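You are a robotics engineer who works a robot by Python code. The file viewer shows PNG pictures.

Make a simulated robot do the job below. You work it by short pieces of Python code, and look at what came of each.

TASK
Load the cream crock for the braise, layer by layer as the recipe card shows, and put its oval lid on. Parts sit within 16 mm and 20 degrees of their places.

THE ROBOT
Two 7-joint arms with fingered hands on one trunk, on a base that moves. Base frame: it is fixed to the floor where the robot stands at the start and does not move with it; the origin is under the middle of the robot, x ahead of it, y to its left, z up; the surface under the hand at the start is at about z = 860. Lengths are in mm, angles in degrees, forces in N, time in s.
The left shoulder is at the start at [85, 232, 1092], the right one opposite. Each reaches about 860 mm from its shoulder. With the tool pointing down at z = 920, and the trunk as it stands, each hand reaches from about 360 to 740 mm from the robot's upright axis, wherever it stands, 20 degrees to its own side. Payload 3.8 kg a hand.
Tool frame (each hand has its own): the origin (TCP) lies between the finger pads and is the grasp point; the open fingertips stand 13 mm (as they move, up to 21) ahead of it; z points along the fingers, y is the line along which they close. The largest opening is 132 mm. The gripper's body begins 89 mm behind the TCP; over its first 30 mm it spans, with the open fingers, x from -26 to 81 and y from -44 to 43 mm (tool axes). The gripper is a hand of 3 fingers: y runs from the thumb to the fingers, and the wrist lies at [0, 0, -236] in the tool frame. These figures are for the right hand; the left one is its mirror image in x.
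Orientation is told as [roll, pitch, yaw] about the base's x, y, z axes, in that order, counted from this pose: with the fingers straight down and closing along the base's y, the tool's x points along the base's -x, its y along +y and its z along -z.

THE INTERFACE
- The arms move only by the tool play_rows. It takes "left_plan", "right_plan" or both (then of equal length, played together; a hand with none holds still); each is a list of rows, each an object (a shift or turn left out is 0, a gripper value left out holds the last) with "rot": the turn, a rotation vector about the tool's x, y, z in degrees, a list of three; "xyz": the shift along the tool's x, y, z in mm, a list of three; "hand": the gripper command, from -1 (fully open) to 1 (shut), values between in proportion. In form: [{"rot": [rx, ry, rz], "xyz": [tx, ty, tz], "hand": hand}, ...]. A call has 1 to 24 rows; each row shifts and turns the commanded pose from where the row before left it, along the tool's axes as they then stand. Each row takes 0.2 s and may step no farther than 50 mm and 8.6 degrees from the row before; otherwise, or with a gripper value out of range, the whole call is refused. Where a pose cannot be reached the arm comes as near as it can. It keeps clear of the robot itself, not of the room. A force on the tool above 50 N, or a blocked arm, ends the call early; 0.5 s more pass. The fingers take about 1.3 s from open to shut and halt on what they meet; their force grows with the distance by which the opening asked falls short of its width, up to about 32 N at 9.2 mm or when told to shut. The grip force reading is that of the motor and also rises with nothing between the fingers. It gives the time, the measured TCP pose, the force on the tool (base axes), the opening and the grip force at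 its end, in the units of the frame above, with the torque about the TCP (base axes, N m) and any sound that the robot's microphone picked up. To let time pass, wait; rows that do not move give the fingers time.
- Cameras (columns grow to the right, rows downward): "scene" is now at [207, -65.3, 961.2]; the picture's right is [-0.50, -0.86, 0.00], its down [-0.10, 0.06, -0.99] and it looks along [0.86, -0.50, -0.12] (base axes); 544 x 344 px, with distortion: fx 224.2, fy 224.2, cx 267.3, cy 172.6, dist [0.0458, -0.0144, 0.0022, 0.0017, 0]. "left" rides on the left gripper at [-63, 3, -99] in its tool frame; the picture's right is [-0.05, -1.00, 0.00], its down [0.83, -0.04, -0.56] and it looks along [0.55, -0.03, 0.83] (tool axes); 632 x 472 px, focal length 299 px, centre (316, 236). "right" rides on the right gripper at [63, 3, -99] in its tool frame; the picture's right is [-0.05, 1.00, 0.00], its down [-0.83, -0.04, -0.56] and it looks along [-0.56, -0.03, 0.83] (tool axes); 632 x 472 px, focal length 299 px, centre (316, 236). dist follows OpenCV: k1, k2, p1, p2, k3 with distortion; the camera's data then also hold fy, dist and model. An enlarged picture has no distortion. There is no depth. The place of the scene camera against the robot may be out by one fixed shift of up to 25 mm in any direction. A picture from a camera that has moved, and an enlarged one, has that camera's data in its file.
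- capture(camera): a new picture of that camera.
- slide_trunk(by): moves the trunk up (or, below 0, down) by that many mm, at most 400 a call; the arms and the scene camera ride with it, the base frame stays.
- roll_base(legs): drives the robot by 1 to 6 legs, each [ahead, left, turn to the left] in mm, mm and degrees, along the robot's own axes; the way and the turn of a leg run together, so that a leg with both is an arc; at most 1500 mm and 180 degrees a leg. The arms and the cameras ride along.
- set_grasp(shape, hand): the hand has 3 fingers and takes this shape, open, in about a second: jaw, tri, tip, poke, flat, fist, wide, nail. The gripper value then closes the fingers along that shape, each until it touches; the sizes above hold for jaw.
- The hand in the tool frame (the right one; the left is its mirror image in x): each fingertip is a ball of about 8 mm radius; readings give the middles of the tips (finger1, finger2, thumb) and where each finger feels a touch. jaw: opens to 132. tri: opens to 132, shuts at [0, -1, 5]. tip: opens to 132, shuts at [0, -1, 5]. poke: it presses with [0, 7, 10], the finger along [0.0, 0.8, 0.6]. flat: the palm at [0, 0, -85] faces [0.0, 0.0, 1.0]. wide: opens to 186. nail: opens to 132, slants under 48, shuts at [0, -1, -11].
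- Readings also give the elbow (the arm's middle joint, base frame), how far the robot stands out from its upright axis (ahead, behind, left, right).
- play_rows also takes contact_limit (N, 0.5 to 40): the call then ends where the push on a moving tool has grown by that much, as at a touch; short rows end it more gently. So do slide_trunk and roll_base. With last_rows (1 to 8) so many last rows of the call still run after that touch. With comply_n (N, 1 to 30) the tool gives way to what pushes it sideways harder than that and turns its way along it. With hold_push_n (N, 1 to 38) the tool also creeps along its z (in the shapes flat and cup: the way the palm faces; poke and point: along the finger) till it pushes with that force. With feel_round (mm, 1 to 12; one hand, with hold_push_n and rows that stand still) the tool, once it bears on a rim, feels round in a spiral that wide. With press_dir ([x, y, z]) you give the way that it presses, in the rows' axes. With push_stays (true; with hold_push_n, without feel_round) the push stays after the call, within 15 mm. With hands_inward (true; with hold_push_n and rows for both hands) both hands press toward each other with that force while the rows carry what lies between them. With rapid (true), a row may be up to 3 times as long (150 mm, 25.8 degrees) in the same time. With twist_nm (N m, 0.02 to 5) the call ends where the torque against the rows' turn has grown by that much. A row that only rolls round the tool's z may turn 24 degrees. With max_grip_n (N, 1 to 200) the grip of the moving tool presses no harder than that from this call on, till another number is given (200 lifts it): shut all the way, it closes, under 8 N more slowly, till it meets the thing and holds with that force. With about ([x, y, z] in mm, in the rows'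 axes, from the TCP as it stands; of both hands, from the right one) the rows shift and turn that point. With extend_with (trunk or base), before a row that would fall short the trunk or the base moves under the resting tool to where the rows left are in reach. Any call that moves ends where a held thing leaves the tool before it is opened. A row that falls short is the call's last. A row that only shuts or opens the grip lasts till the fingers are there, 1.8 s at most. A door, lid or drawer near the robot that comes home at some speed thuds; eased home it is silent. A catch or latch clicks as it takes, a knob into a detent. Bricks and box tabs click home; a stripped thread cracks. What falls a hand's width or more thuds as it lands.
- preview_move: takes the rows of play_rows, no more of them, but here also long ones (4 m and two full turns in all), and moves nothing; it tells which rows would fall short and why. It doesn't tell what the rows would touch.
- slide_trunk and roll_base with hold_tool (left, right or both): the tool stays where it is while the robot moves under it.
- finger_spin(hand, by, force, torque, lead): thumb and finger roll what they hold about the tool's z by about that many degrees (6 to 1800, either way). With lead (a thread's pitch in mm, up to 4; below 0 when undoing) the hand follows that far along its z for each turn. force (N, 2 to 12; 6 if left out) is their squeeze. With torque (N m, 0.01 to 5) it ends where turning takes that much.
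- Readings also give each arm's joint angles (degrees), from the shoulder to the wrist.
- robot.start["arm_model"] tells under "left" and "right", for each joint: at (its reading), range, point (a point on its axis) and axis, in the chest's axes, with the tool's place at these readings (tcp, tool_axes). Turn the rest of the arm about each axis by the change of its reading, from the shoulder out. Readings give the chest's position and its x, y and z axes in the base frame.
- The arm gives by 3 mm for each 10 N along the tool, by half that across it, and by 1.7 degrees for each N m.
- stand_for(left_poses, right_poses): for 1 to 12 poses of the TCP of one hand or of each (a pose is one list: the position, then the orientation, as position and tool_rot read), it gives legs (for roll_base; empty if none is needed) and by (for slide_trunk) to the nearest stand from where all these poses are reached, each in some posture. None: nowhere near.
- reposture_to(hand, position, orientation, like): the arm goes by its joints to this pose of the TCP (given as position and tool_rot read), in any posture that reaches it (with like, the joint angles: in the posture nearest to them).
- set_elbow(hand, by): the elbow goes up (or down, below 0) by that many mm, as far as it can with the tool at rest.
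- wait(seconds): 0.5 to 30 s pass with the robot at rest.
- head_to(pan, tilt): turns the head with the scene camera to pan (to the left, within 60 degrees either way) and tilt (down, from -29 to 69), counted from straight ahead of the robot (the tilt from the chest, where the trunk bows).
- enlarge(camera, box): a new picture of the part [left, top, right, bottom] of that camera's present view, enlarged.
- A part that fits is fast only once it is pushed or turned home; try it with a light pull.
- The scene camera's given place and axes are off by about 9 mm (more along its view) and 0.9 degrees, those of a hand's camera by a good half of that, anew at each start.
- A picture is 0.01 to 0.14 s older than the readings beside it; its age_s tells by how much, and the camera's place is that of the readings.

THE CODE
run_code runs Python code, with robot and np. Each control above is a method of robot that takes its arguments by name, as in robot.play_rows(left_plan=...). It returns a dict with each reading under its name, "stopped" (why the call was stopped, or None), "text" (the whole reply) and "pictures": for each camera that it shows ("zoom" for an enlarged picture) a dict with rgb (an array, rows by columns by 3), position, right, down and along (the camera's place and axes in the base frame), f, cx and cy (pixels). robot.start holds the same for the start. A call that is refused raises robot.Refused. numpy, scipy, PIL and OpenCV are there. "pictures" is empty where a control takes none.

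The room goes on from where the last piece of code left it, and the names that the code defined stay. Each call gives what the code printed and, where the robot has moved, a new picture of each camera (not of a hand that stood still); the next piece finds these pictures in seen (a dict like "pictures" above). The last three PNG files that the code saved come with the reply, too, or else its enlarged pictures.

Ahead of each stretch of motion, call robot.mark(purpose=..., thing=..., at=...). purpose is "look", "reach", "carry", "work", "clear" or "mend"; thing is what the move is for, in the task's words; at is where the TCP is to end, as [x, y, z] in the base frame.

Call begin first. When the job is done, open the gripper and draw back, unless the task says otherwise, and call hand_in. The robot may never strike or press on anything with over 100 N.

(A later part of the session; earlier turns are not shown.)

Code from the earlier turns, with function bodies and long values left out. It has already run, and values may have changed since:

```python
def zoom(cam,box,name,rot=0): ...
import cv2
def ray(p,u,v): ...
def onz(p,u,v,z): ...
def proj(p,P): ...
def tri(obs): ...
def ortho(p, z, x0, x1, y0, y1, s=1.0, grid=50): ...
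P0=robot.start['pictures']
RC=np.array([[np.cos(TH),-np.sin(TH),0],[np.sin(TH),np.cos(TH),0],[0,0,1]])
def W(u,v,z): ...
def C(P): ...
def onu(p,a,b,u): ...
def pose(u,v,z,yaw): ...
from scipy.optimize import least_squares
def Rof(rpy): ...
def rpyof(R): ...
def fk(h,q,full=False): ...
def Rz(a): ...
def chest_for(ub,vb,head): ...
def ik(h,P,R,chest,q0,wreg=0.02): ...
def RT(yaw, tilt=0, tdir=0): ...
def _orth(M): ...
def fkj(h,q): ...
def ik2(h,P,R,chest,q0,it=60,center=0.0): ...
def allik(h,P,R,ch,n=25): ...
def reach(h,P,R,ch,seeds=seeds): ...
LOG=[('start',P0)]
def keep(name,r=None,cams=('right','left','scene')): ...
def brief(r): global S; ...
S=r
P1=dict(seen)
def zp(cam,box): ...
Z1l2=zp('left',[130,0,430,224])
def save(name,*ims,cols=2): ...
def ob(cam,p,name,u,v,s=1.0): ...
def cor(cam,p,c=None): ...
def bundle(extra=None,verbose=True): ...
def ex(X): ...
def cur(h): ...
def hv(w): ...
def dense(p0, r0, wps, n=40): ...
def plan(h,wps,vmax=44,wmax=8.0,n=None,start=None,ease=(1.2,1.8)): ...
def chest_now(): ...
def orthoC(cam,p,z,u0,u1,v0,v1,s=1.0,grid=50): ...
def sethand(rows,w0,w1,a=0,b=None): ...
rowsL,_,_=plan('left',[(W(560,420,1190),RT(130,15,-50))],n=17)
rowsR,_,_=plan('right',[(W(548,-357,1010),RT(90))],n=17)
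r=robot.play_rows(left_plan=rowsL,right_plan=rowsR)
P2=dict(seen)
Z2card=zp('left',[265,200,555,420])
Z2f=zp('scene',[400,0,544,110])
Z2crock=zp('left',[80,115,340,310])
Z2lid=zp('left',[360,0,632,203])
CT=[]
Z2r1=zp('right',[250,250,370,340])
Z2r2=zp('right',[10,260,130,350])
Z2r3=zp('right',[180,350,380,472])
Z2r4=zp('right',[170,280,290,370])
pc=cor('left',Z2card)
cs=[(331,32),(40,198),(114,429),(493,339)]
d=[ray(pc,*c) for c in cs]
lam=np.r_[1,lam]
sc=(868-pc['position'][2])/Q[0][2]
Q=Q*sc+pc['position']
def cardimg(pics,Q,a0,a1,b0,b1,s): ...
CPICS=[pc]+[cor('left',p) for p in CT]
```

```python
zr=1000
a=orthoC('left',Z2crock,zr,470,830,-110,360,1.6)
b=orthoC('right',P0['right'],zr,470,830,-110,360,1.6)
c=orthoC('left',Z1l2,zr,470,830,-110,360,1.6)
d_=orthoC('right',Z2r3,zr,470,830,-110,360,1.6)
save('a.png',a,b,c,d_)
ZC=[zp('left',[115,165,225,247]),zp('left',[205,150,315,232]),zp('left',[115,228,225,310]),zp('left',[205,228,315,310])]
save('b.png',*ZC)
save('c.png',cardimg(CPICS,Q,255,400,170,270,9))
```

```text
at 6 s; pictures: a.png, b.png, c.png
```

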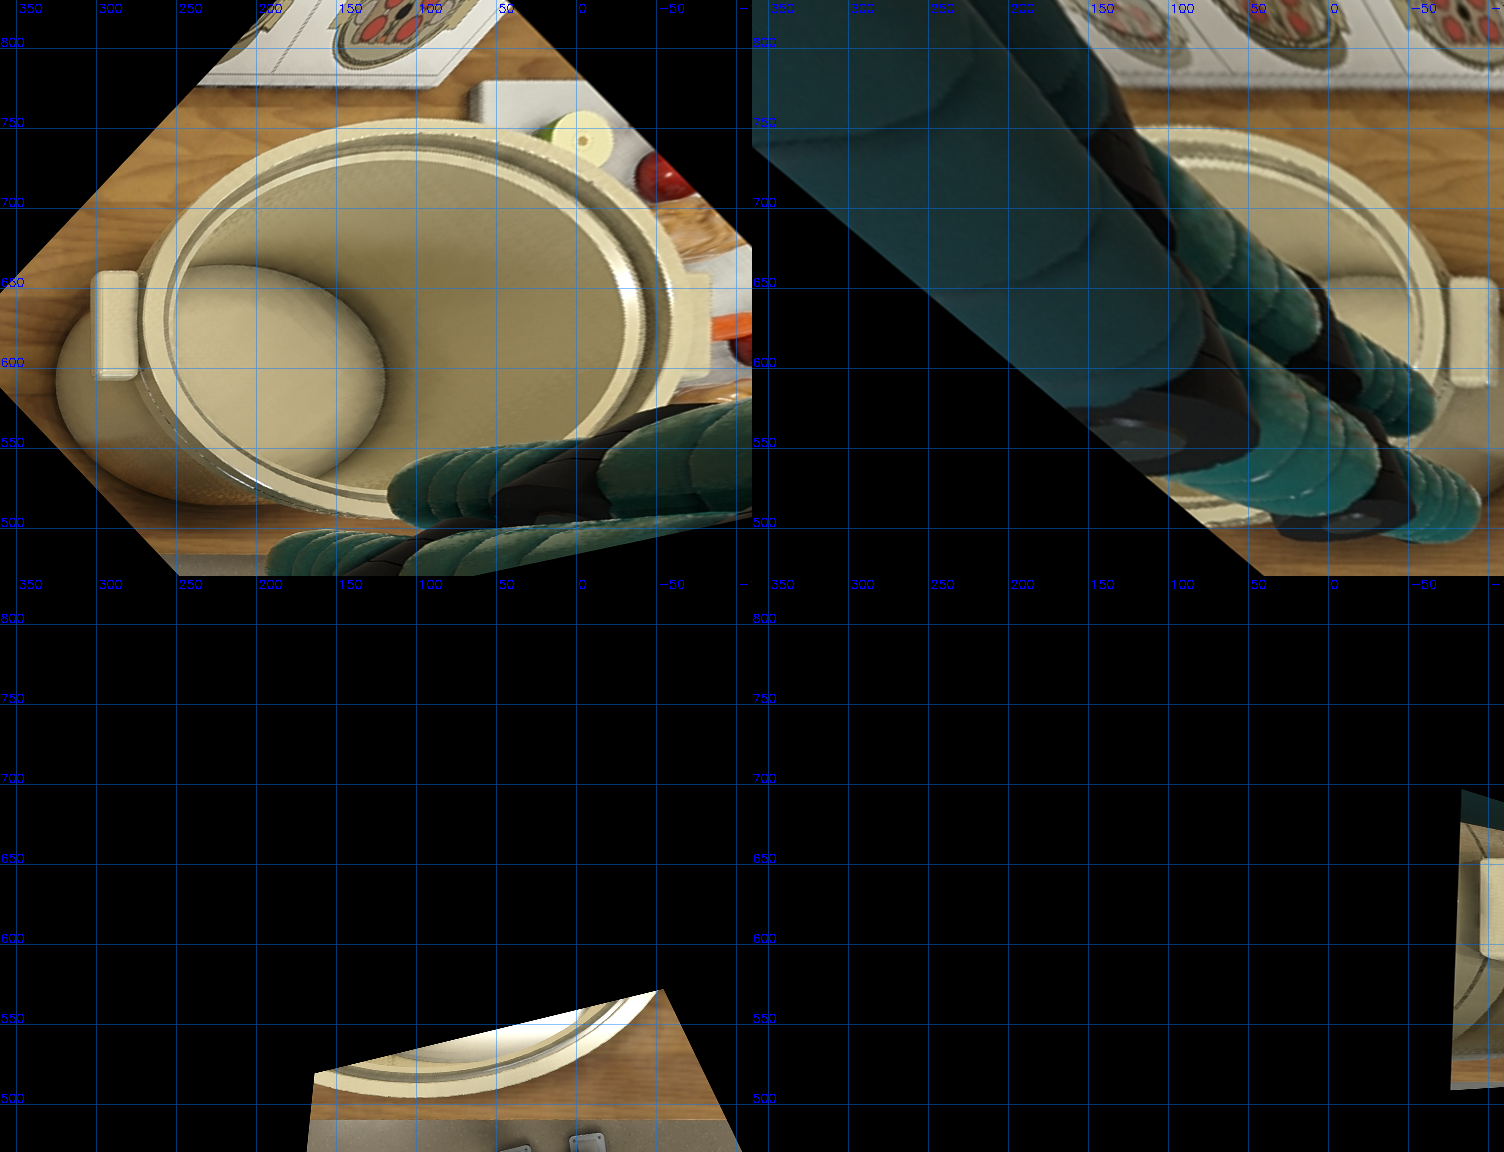

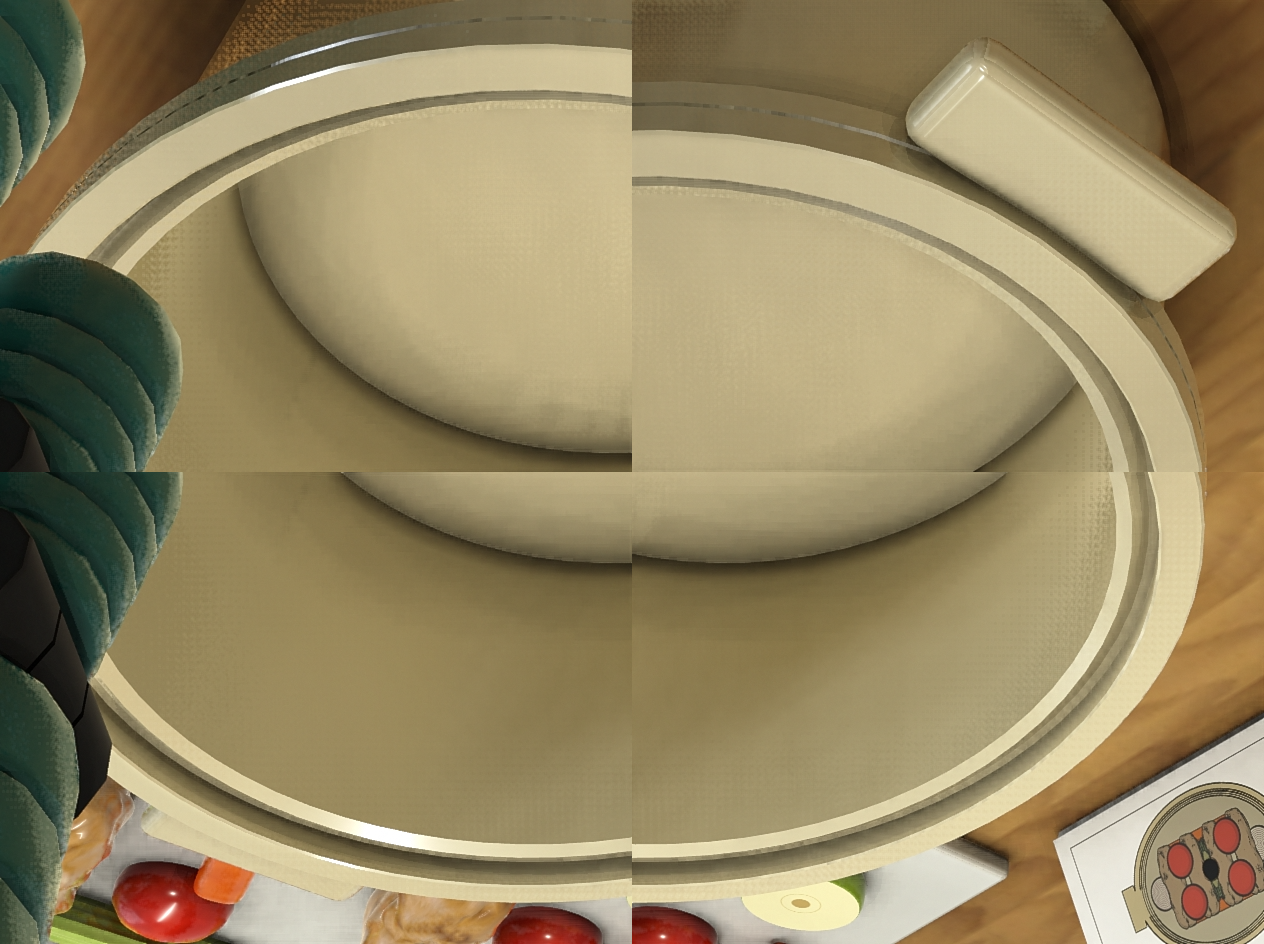

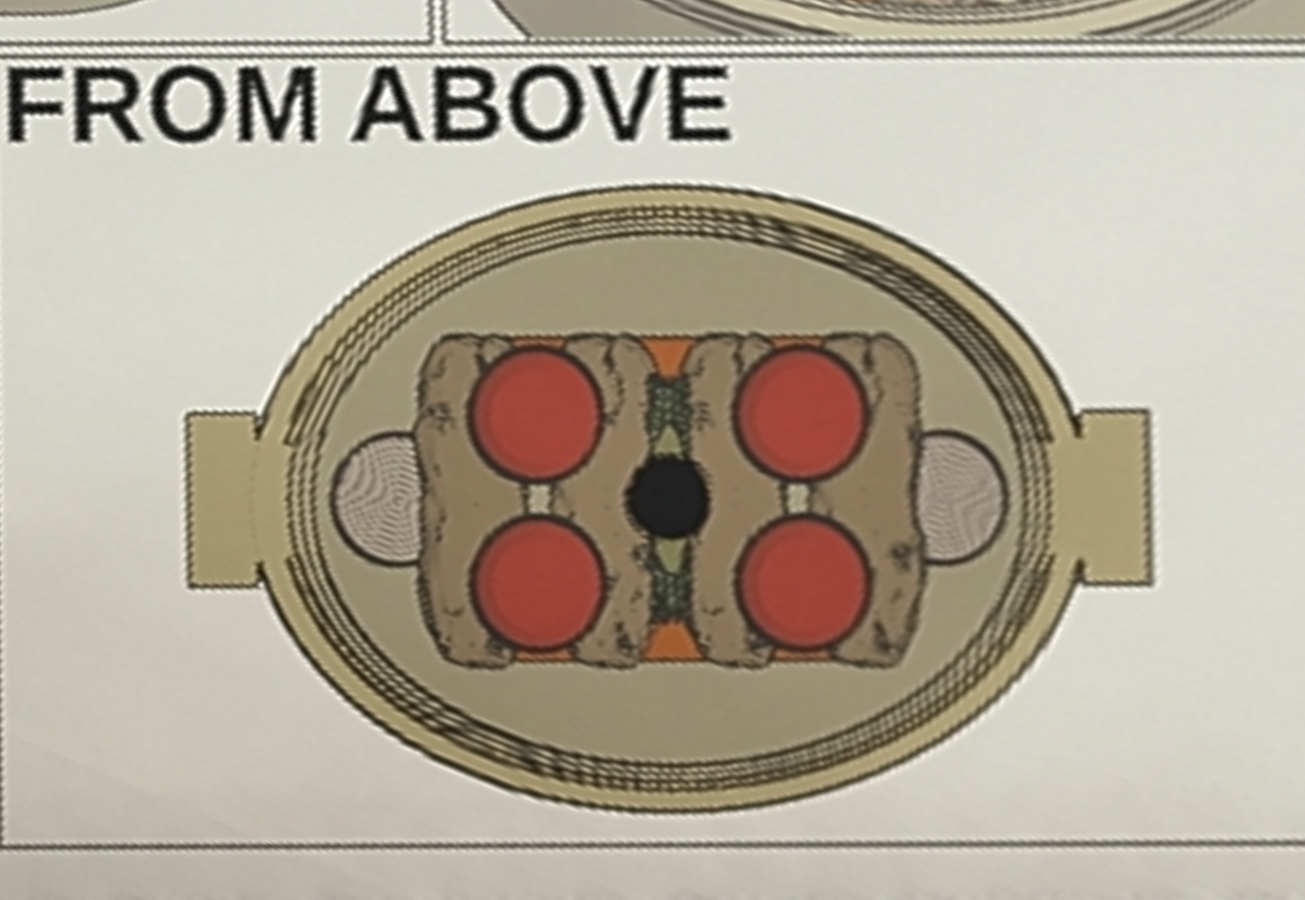

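```python
def intool(h,cam,p,u,v,x,Sx=None):
    Sx=Sx or S
    P=np.array(Sx[h+'_position']);R=Rof(Sx[h+'_tool_rot']);q=cor(cam,p)
    o=R.T@(q['position']-P);d=R.T@ray(q,u,v);return o+d*(x-o[0])/d[0]
for n,uv,x in [('tip',(296,292),0),('tipend',(305,320),0),('nail',(275,322),0),('dj',(260,251),-10),('djout',(236,255),0),('mj',(215,188),-11),('mjout',(194,195),0),('base',(308,42),0),('in1',(328,290),0),('in2',(318,240),0)]:
    print(n,intool('right','scene',Z2f,*uv,x).round(1))
for n,uv,x in [('tip',(258,222),0),('tipin',(280,222),0),('dj',(219,232),10),('mj',(116,293),11),('f dj',(457,186),22),('f mj',(568,242),23),('f tip',(400,189),12),('f tipin',(377,189),12)]:
    print(n,intool('right','right',P2['right'],*uv,x).round(1))
def toolview(h,cam,p,x,s=5):
    P=np.array(S[h+'_position']);R=Rof(S[h+'_tool_rot']);q=cor(cam,p)
    Zt,Y=np.meshgrid(np.arange(-110,30,1/s),np.arange(-90,90,1/s),indexing='ij')
    X=np.stack([np.full_like(Y,x),Y,Zt],-1)@R.T+P
    uv=(proj(q,X)-.5).astype(np.float32);im=cv2.remap(p['rgb'],uv[...,0],uv[...,1],cv2.INTER_CUBIC)
    for z in range(-100,30,10): cv2.line(im,(0,(z+110)*s),(im.shape[1],(z+110)*s),(0,120,255),1);cv2.putText(im,str(z),(0,(z+110)*s-2),0,0.4,(255,0,0),1)
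    for y in range(-80,90,10): cv2.line(im,((y+90)*s,0),((y+90)*s,im.shape[0]),(0,120,255),1);cv2.putText(im,str(y),((y+90)*s,12),0,0.4,(255,0,0),1)
    return im
save('a.png',toolview('right','scene',Z2f,0))
save('b.png',orthoC('right',P2['right'],882,500,760,-480,-160,3,20))
```

```text
tip [  0.  -27.9  -5. ]
tipend [  0.  -24.1   6.2]
nail [  0.  -34.5   4.9]
dj [-10.  -35.4 -21.2]
djout [  0.  -50.9 -24.9]
mj [-11.  -53.5 -50.6]
mjout [  0.  -70.  -54.9]
base [  0.  -30.3 -95.7]
in1 [  0.  -17.4  -3.3]
in2 [  0.  -21.9 -22.3]
tip [  0.  -27.2   0.4]
tipin [  0.  -18.4  -0.3]
dj [ 10.  -34.3 -21.7]
mj [ 11.  -51.7 -49. ]
f dj [ 22.   37.9 -21.3]
f mj [ 23.   48.2 -51.6]
f tip [12.  27.3 -0.6]
f tipin [12.  19.   0.3]
at 6 s; pictures: a.png, b.png
```

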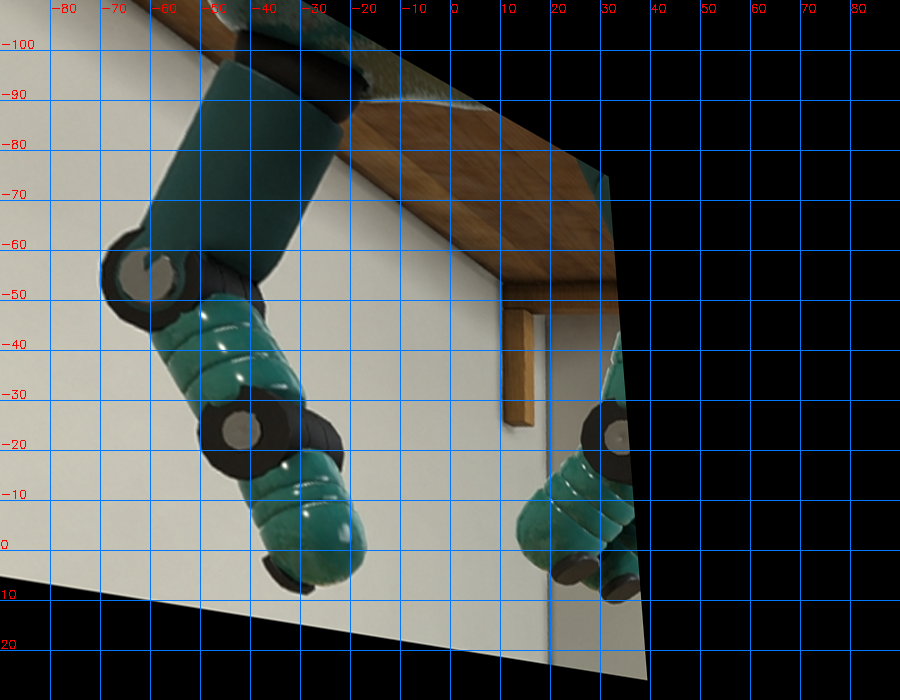

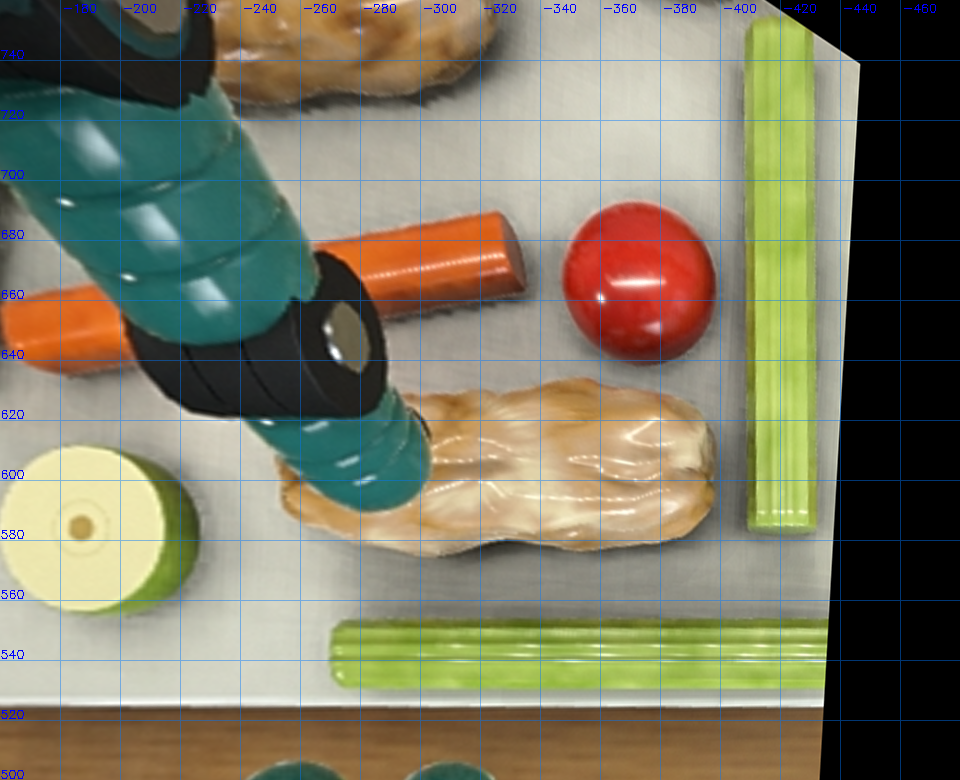

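```python
def play(h,rows,**kw):
    global S
    for i in range(0,len(rows),24):
        r=robot.play_rows(**{h+'_plan':rows[i:i+24]},**kw);S=r
        if r['stopped']: break
    show(h);return r
def show(h):
    r=S;R=Rof(r[h+'_tool_rot']);Rc=RC.T@R
    print('t',r['t'],'stop:',r['stopped'],'| C',C(r[h+'_position']).round(1),'rpyC',rpyof(Rc).round(1),'F',C(r[h+'_ft_force']).round(1),'w',r[h+'_gripper_width'],'gf',r[h+'_grip_force'],'q',np.round(r[h+'_joint angles']).tolist(),{k:r[k] for k in r if 'touch' in k or 'sound' in k or 'short' in k or 'hear' in k})
def go(h,wps,w=None,wr=(0,None),pk={},**kw):
    rows,_,_=plan(h,wps,**pk)
    if w is not None: sethand(rows,S[h+'_gripper_width'],w,wr[0],wr[1])
    return play(h,rows,**kw)
robot.mark(purpose='reach',thing='celery',at=list(W(540,-353,884)))
r=go('right',[(W(540,-353,925),RT(90),25),(W(540,-353,896),RT(90))],w=34,wr=(0,2),pk=dict(vmax=35))
if not r['stopped']:
    r=go('right',[(W(540,-353,878),RT(90))],pk=dict(vmax=3,ease=(0,0)),contact_limit=2.0)
print(r['text'])
```

```text
t 7.4 stop: None | C [ 540.3 -351.3  898.8] rpyC [ 0.  -0.1 90.1] F [-1.7  0.4  1.1] w 33.7 gf 0.1 q [77.0, 132.0, -55.0, 140.0, -68.0, 69.0, 44.0] {'right_touch': [None, None, [0.2, -44.9, -13.1]]}
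t 9.0 stop: stopped in row 6 (right hand): the force on the tool changed by as much as was asked; the commanded pose now lies on the row's line, as far along as the tool got | C [ 539.5 -353.2  886. ] rpyC [-0.1 -0.1 90.1] F [-0.3 -0.4  0.6] w 34.3 gf 0.1 q [76.0, 131.0, -57.0, 141.0, -70.0, 66.0, 44.0] {'right_touch': [None, None, [0.5, -29.1, 14.6]]}
t: 9.0
left_position: [679.4, 171.1, 1189.4]
left_tool_rot: [0.0, 14.9, 107.3]
left_ft_force: [0.5, 0.0, -0.5]
left_torque: [0.06, 0.02, 0.01]
left_gripper_width: 132.0
left_grip_force: 0.0
left_shape: jaw
left_fingertips: [[-12.4, 74.1, 4.8], [11.7, 74.2, 5.0], [-0.3, -74.3, 3.9]]
left_joint angles: [144.2, 93.7, -74.3, 81.1, -61.0, 116.0, 60.7]
left_elbow: [465.9, 350.0, 1224.0]
right_position: [362.3, -533.4, 886.0]
right_tool_rot: [-0.1, -0.1, 67.5]
right_ft_force: [-0.4, -0.3, 0.6]
right_torque: [-0.01, -0.05, -0.01]
right_gripper_width: 34.3
right_grip_force: 0.1
right_shape: jaw
right_fingertips: [[11.6, 24.9, 4.9], [-11.1, 24.6, 5.1], [-0.5, -25.7, 3.8]]
right_touch: [-, -, [0.5, -29.1, 14.6]]
right_joint angles: [75.6, 131.3, -56.8, 141.0, -70.4, 66.3, 44.4]
right_elbow: [94.9, -613.0, 1231.3]
right joints allow a turn about the tool's z of: [140.0, -220.0]
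trunk travel left (down, up): [-376.0, 106.0]
robot x, y, heading: [155.2, -94.8, -11.9]
stands out: [537.0, 280.0, 563.0, 596.0]
chest position: [194.4, -103.7, 1074.3]
chest axes: [[0.8733, -0.188, -0.4494], [0.2105, 0.9776, 0.0], [0.4394, -0.0945, 0.8933]]
head pan, tilt: [-30.2, 6.7]
stopped in row 6 (right hand): the force on the tool changed by as much as was asked; the commanded pose now lies on the row's line, as far along as the tool got
at 9 s; pictures: scene, right
```

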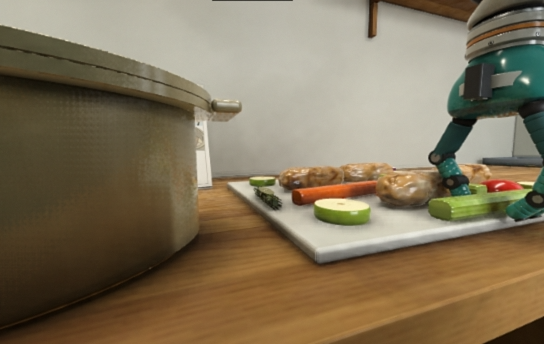

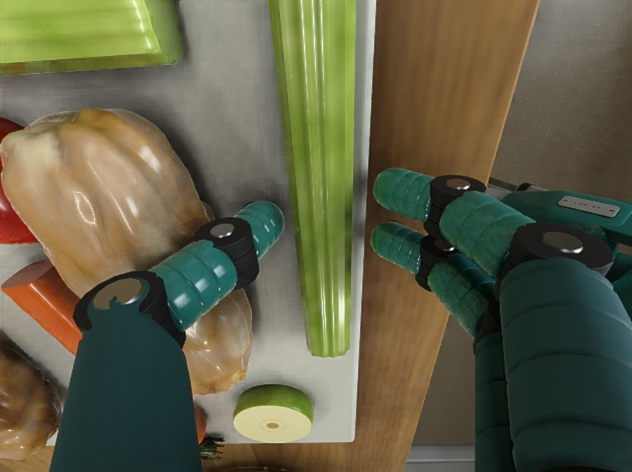

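```python
ZT=871.4
P3=dict(seen);LOG.append(('celA',P3))
r=play('right',[{'xyz':[0,0,-1.5],'hand':hv(30)},{'hand':1.0},{'hand':1.0}],max_grip_n=8)
print(r['right_fingertips'])
G=dict(S)
pz=zp('right',[200,100,460,294]);ps_=zp('scene',[400,100,544,240])
save('a.png',pz,ps_)
```

```text
t 10.5 stop: None | C [ 540.2 -354.3  888.2] rpyC [ 0.  -0.1 90.1] F [ 0.5  0.  -0.2] w 22.7 gf 8.6 q [76.0, 131.0, -57.0, 141.0, -70.0, 67.0, 44.0] {'right_touch': [[11.7, 11.2, 3.9], [-11.1, 11.2, 4.4], [-0.9, -10.9, 3.8]]}
[[11.8, 17.6, 4.5], [-12.1, 16.6, 4.4], [0.0, -17.4, 2.2]]
at 11 s; pictures: scene, right, a.png
```

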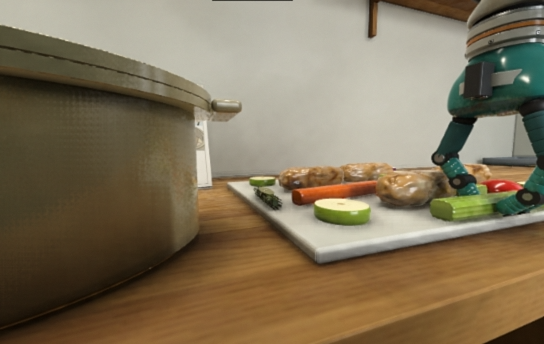

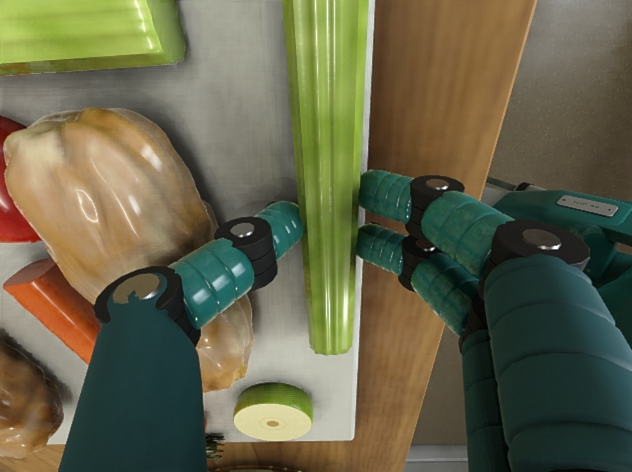

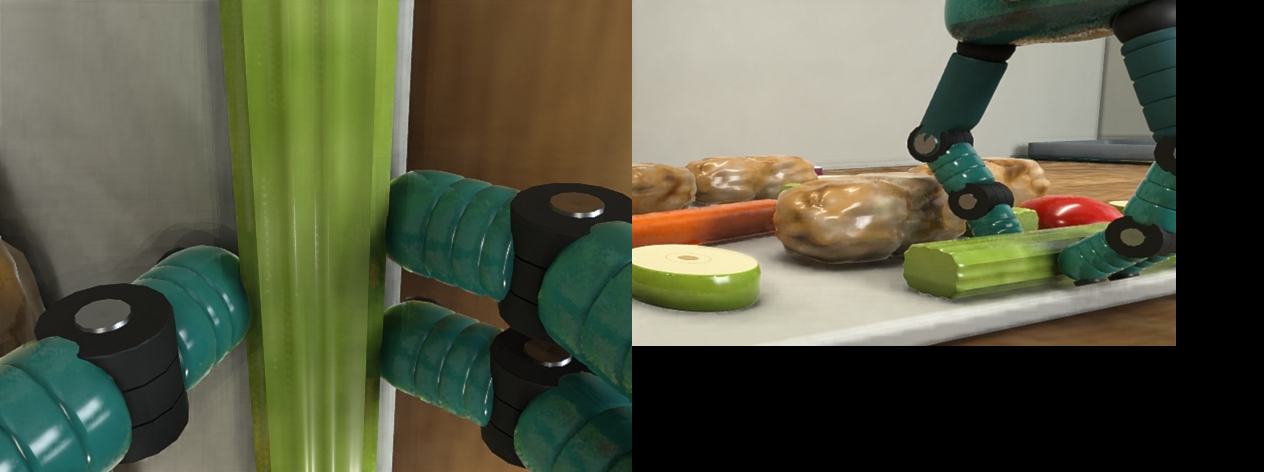

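```python
for n,uv,x in [('th dj',(103,315),10),('f dj',(576,205),22)]: print(n,intool('right','right',pz,*uv,x).round(1))
for n,uv,x in [('th mj',(134,289),11),('f mj',(541,239),23),('f mj out',(587,250),23),('th mj out',(95,303),11)]: print(n,intool('right','right',seen['right'],*uv,x).round(1))
wps=[(W(545,-350,1050),RT(90),80),(W(649,99,1055),RT(90))]
rows,Pk,Rk=plan('right',wps)
pv=robot.preview_move(right_plan=rows);print(len(rows),pv['text'])
if 'every row is in reach' in pv['text']:
    robot.mark(purpose='carry',thing='celery',at=list(W(649,99,885)))
    play('right',rows);print(C(S['right_elbow']),S.get('right_touch'))
```

```text
th dj [ 10.  -27.3 -21.1]
f dj [ 22.   31.8 -19.7]
th mj [ 11.  -47.8 -48. ]
f mj [ 23.   42.7 -50.1]
f mj out [ 23.   48.8 -54.2]
th mj out [ 11.  -54.7 -52.3]
15 every row is in reach
right fingertips at the last pose, as now bent (base frame): [[617.0, -161.0, 1049.0], [627.0, -139.0, 1049.0], [655.0, -164.0, 1050.0]]
t 14.1 stop: None | C [ 647.9  101.5 1051.9] rpyC [ 0.   0.  90.1] F [-0.5 -0.2 -1.3] w 22.4 gf 7.9 q [137.0, 35.0, -73.0, 76.0, -70.0, 102.0, 86.0] {'right_touch': [[12.2, 11.2, 4.0], [-11.3, 9.8, 4.4], [-0.2, -10.3, 2.0]]}
[ 600.75197815 -182.98522004 1215.5       ] [[12.2, 11.2, 4.0], [-11.3, 9.8, 4.4], [-0.2, -10.3, 2.0]]
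at 14 s; pictures: scene, right
```

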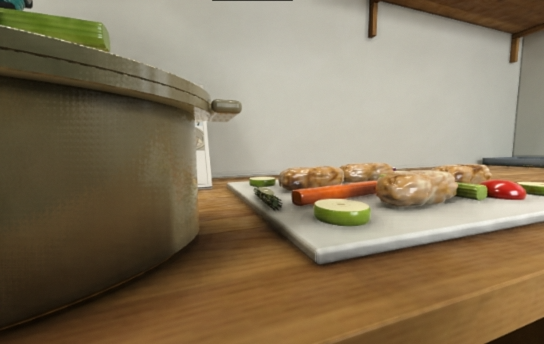

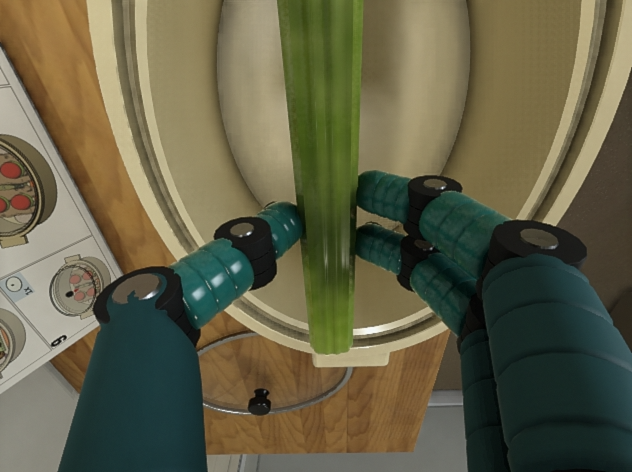

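```python
P4=dict(seen);LOG.append(('over1',P4))
L4=robot.capture(camera='left')['pictures']['left']
ZL4=zp('left',[60,170,380,410])
Z4lid=zp('right',[190,320,400,472])
save('a.png',L4,ZL4,Z4lid)
save('b.png',cv2.resize(P4['right']['rgb'],None,fx=2,fy=2,interpolation=cv2.INTER_CUBIC))
save('c.png',orthoC('right',P4['right'],997,470,790,-20,330,2.2,20),orthoC('right',P4['right'],867,470,790,-20,330,2.2,20))
```

```text
at 14 s; pictures: a.png, b.png, c.png
```

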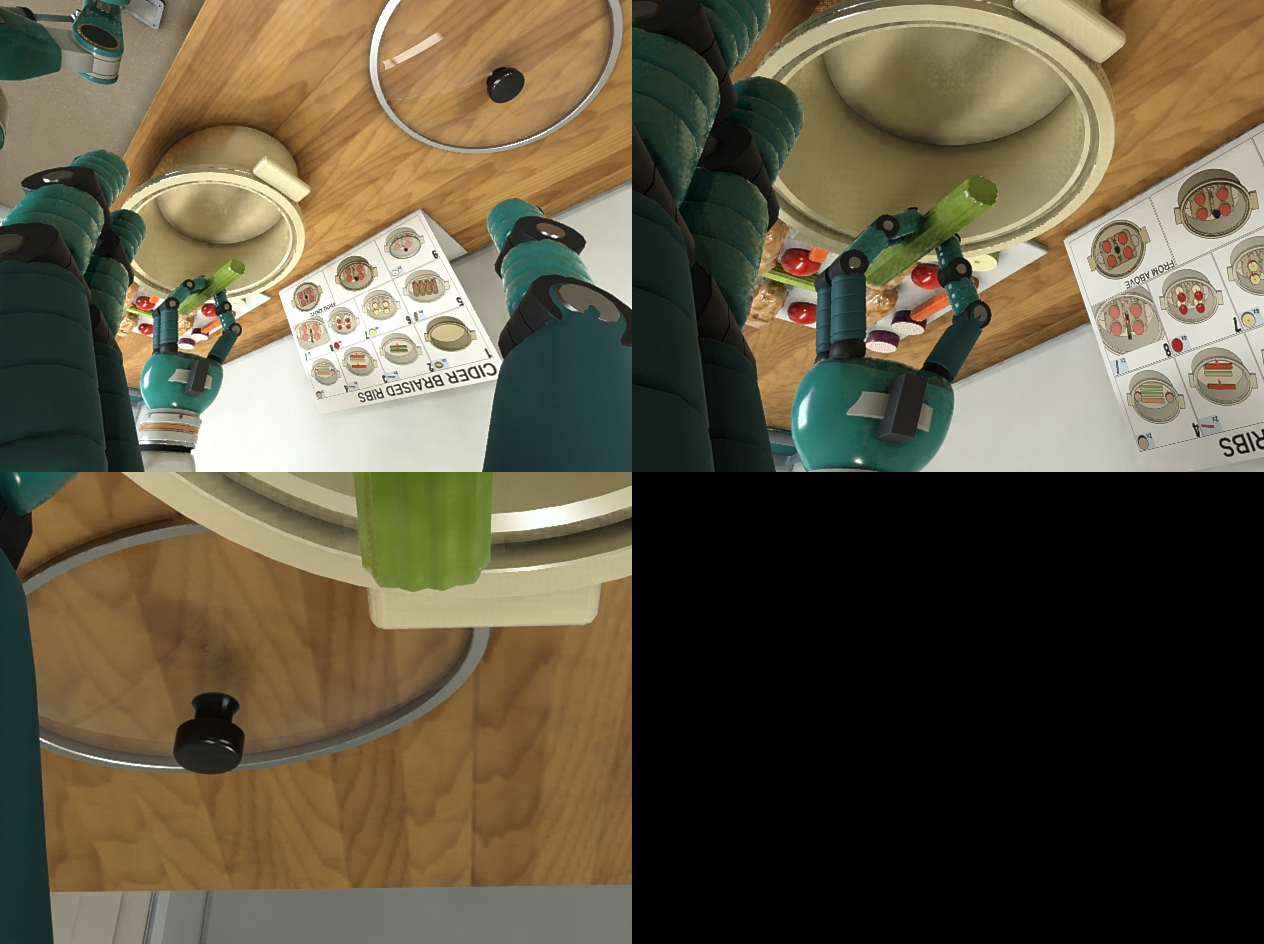

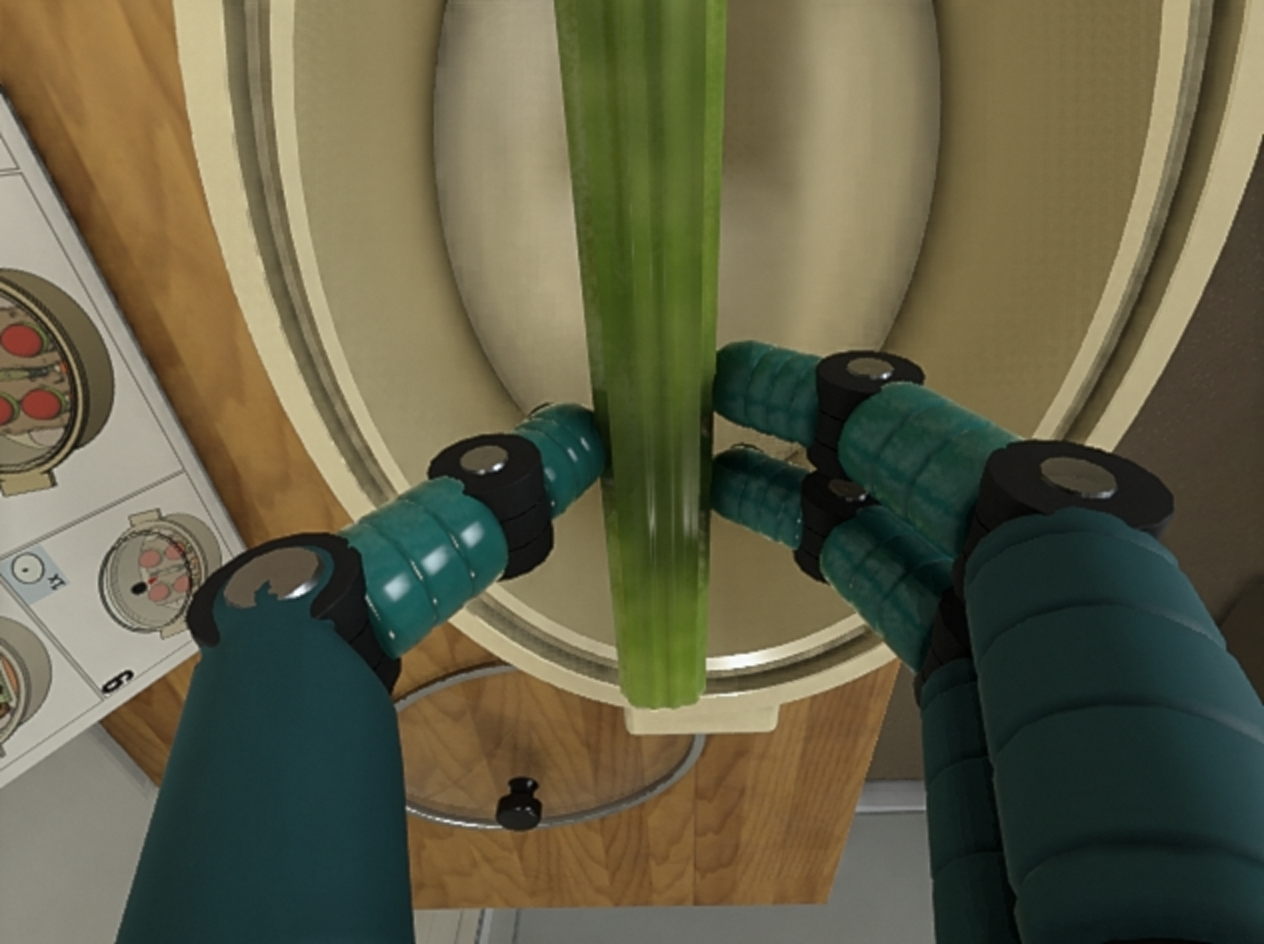

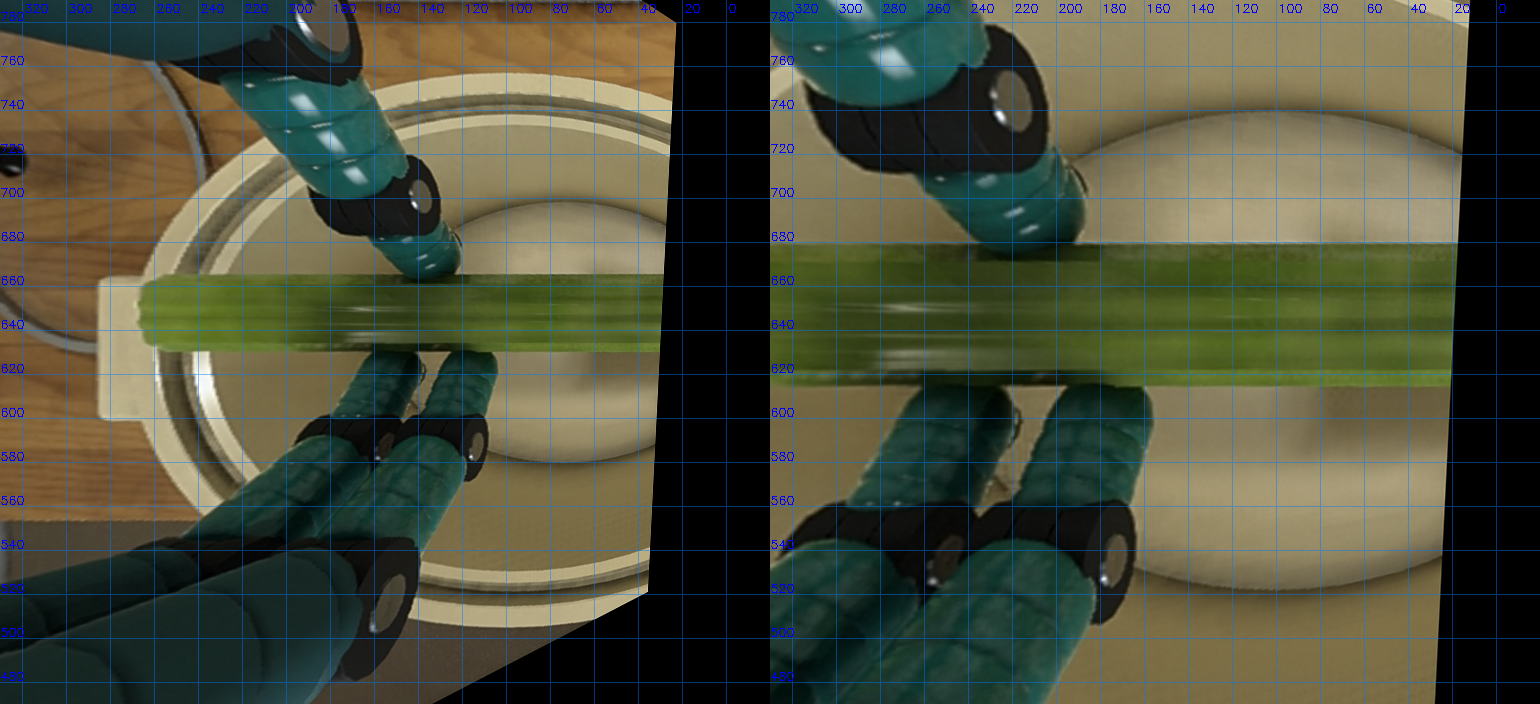

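```python
UC,VC=631.0,100.0
print(C(onz(cor('left',ZL4),352,192,1046)), intool('right','right',P4['right'],331,353,-82.5))
robot.mark(purpose='carry',thing='celery',at=list(W(UC+19,VC-1,884)))
r=go('right',[(W(UC+19,VC-1,894),RT(90))],pk=dict(vmax=40,ease=(1.2,2.2)))
if not r['stopped']:
    r=go('right',[(W(UC+19,VC-1,876),RT(90))],pk=dict(vmax=4,ease=(0,0)),contact_limit=2.0)
L5=robot.capture(camera='left')['pictures']['left'];save('a.png',zp('left',[80,130,340,380]))
```

```text
[ 651.58307678  164.51039126 1046.        ] [-82.5         -0.78284173  -1.4767123 ]
t 15.7 stop: None | C [650.4  97.7 893.3] rpyC [ 0.   0.  90.1] F [ 0.   0.8 -0.2] w 22.4 gf 7.8 q [123.0, 35.0, -80.0, 89.0, -80.0, 87.0, 90.0] {'right_touch': [[12.6, 11.5, 4.0], [-10.9, 10.0, 4.0], [-0.6, -11.8, 2.2]]}
t 17.2 stop: stopped in row 5 (right hand): the force on the tool changed by as much as was asked; the commanded pose now lies on the row's line, as far along as the tool got | C [651.4  98.3 884.4] rpyC [ 0.  -0.1 90.1] F [-0.  -0.2  0.9] w 22.8 gf 7.9 q [122.0, 35.0, -80.0, 89.0, -81.0, 86.0, 90.0] {'right_touch': [[12.9, 10.0, 4.3], [-10.7, 10.1, 5.4], [0.3, -11.4, 3.3]]}
at 17 s; pictures: scene, right, a.png
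```

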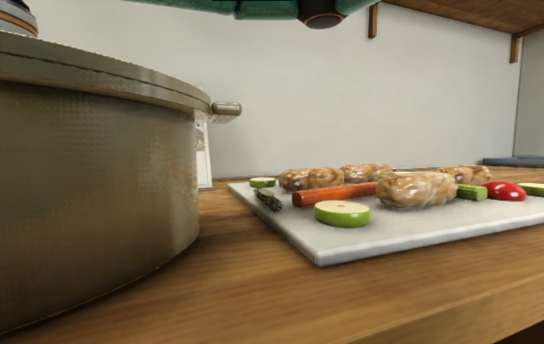

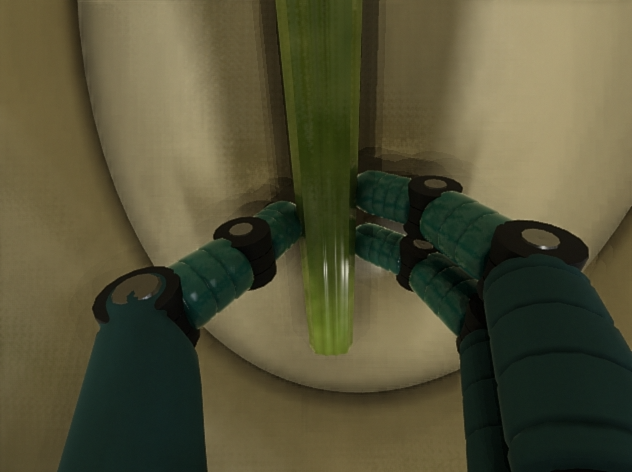

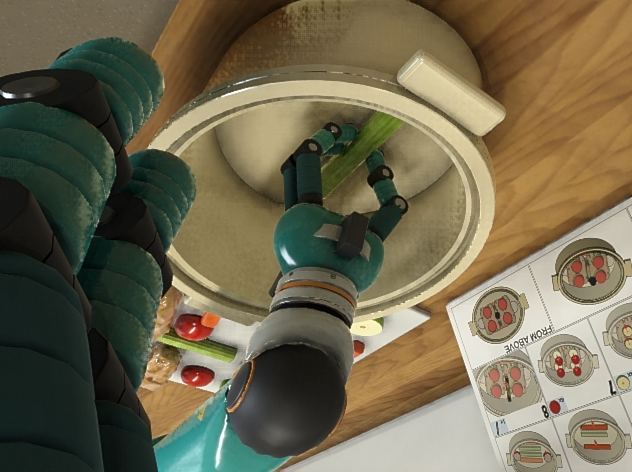

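```python
P5=dict(seen);LOG.append(('in1',P5));ZF=867.6
def ex(X):
    return [(X['aNR'][2]-X['aNL'][2])/0.5,(X['aFL'][2]-X['aNL'][2])/0.5,(X['tNL'][2]-871.0)/0.7,(X['tFL'][2]-871.0)/0.7]
ob('right',P3['right'],'aNL',273,425.3);ob('right',P3['right'],'tNL',353.5,441.5,2)
bundle(ex)
def ellfit(pts,fix=None):
    pts=np.array(pts)
    def f(x):
        uc,vc,a,b,ph=x
        if fix: a,b=fix
        c,s=np.cos(ph),np.sin(ph);du=pts[:,0]-uc;dv=pts[:,1]-vc
        U=c*du+s*dv;V=-s*du+c*dv
        g=np.sqrt((U/b)**2+(V/a)**2);return (g-1)*g/np.sqrt((U/b**2)**2+(V/a**2)**2)
    s=least_squares(f,[631,100,145,108,0]);return s.x[:4].round(1),np.degrees(s.x[4]).round(1),s.fun.round(1)
p=cor('right',P5['right']);p4=cor('right',P4['right'])
pts=[C(onz(p,*uv,ZF)) for uv in [(79,20),(90,120),(118,215),(215,343),(280,380),(360,393),(440,381),(610,235)]]+[C(onz(p4,a/2,b/2,ZF)) for a,b in [(444,10),(434,130),(455,280),(510,395),(935,10),(941,110),(925,240),(890,335)]]
print(ellfit(pts))
save('a.png',orthoC('right',P5['right'],ZF,500,760,20,280,2.5,20),orthoC('right',P3['right'],882,560,760,-460,-260,2.5,20))
save('b.png',orthoC('right',P1['right'],882,500,940,-650,-100,2))
```

```text
right [-4.38  2.32  2.47 -0.08 -0.34 -0.27] +- [0.98 1.48 0.9  0.19 0.13 0.14]
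left [-0.36  5.24  6.45 -0.7  -0.02 -0.01] +- [2.2  3.19 2.01 0.28 0.2  0.22]
scene [-9.18 18.62 -6.82  0.95  0.14  0.27] +- [2.96 2.94 5.36 0.41 0.4  0.52]
aFL [ 833.6 -193.6  886.8] [1.3 1.4 1. ]
aNL [ 582.5 -195.5  887. ] [0.9 1.1 0.9]
aNR [ 578.9 -556.8  886.9] [0.8 0.8 1. ]
oL [ 878.  -456.7  877.5] [4.3 2.4 6.2]
tFL [ 901.4 -131.   870.9] [2.  1.7 0.7]
tNL [ 524.9 -130.7  871.2] [1.1 1.3 0.7]
rms 0.62 []
(array([631.3, 102.1, 145.7, 108.3]), np.float64(0.7), array([-1.1,  0.1,  1.9,  1.1,  0.2, -1.9,  2.3, -0.7,  0.6, -0.6, -0.6,
       -0.9,  0.8, -0.1, -0.2, -0.6]))
at 17 s; pictures: a.png, b.png
```

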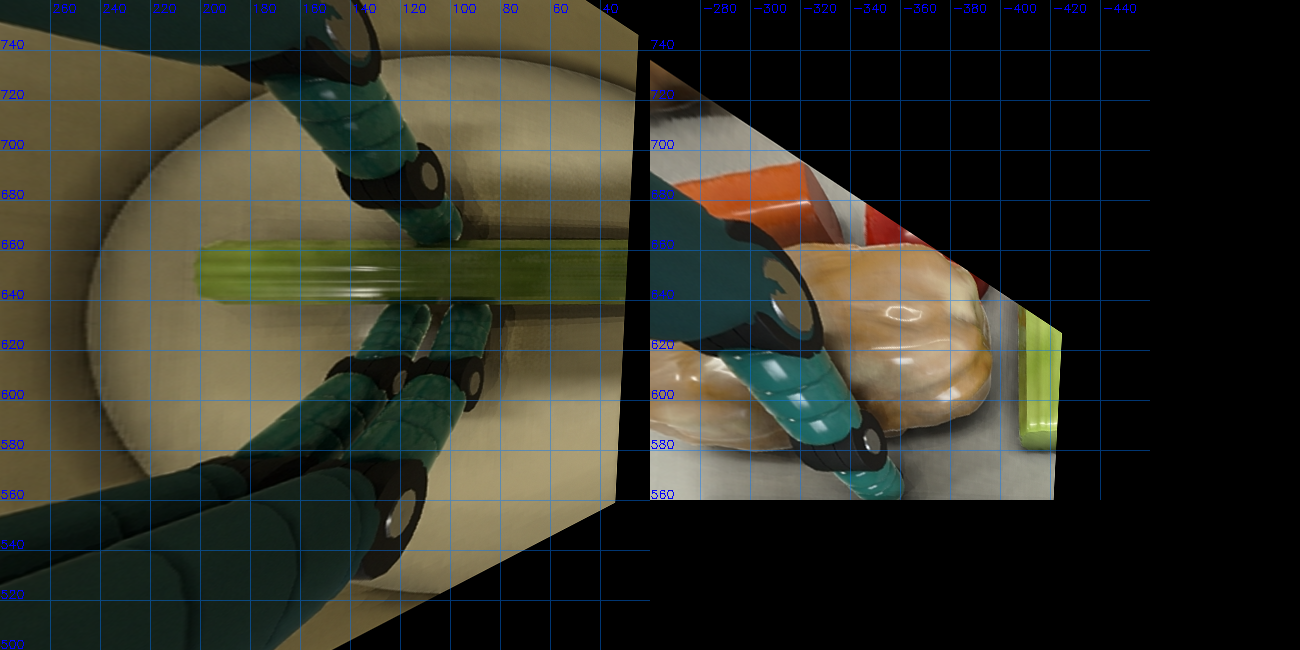

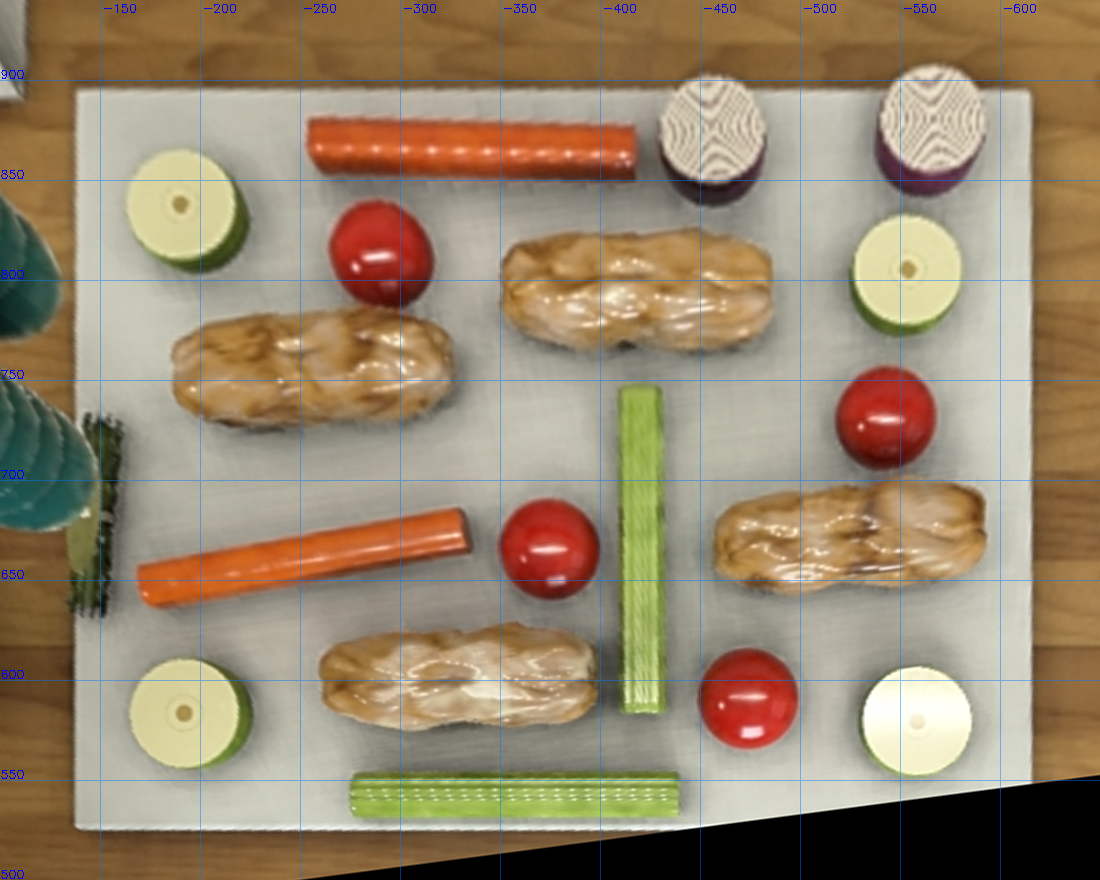

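```python
UC,VC=631.3,101.0
def prev(h,wps,**pk):
    rows,_,_=plan(h,wps,**pk)
    t=robot.preview_move(**{h+'_plan':rows[:24]})['text'];ok='every row is in reach' in t
    if not ok: print('PREVIEW',len(rows),t)
    return ok
def here(h='right'): return C(S[h+'_position'])
def Rnow(h='right'): return Rof(S[h+'_tool_rot'])
c=here()
wps=[(W(c[0],c[1],1045),RT(90),70),(W(700,-380,1040),RT(5),80),(W(706,-420.5,945),RT(0))]
if prev('right',wps):
    robot.mark(purpose='clear',thing='celery',at=list(W(c[0],c[1],1040)))
    play('right',[{'hand':hv(34)}])
    robot.mark(purpose='reach',thing='celery',at=list(W(706,-420.5,888)))
    go('right',wps)
    p=robot.capture(camera='right')['pictures']['right']
    save('a.png',orthoC('right',p,882,620,940,-620,-220,2.5,20))
    save('b.png',zp('left',[110,150,320,307]))
```

```text
t 18.6 stop: None | C [651.4  98.3 884.2] rpyC [ 0.  -0.1 90.1] F [0.3 1.1 0.4] w 33.1 gf 0.1 q [122.0, 35.0, -80.0, 89.0, -81.0, 86.0, 90.0] {}
t 22.8 stop: None | C [ 701.4 -418.8  945.8] rpyC [-0.4  0.  -0.2] F [-0.2 -0.1 -0.1] w 34.0 gf 0.0 q [110.0, 108.0, -79.0, 101.0, -75.0, 90.0, 118.0] {}
at 23 s; pictures: scene, right, a.png, b.png
```

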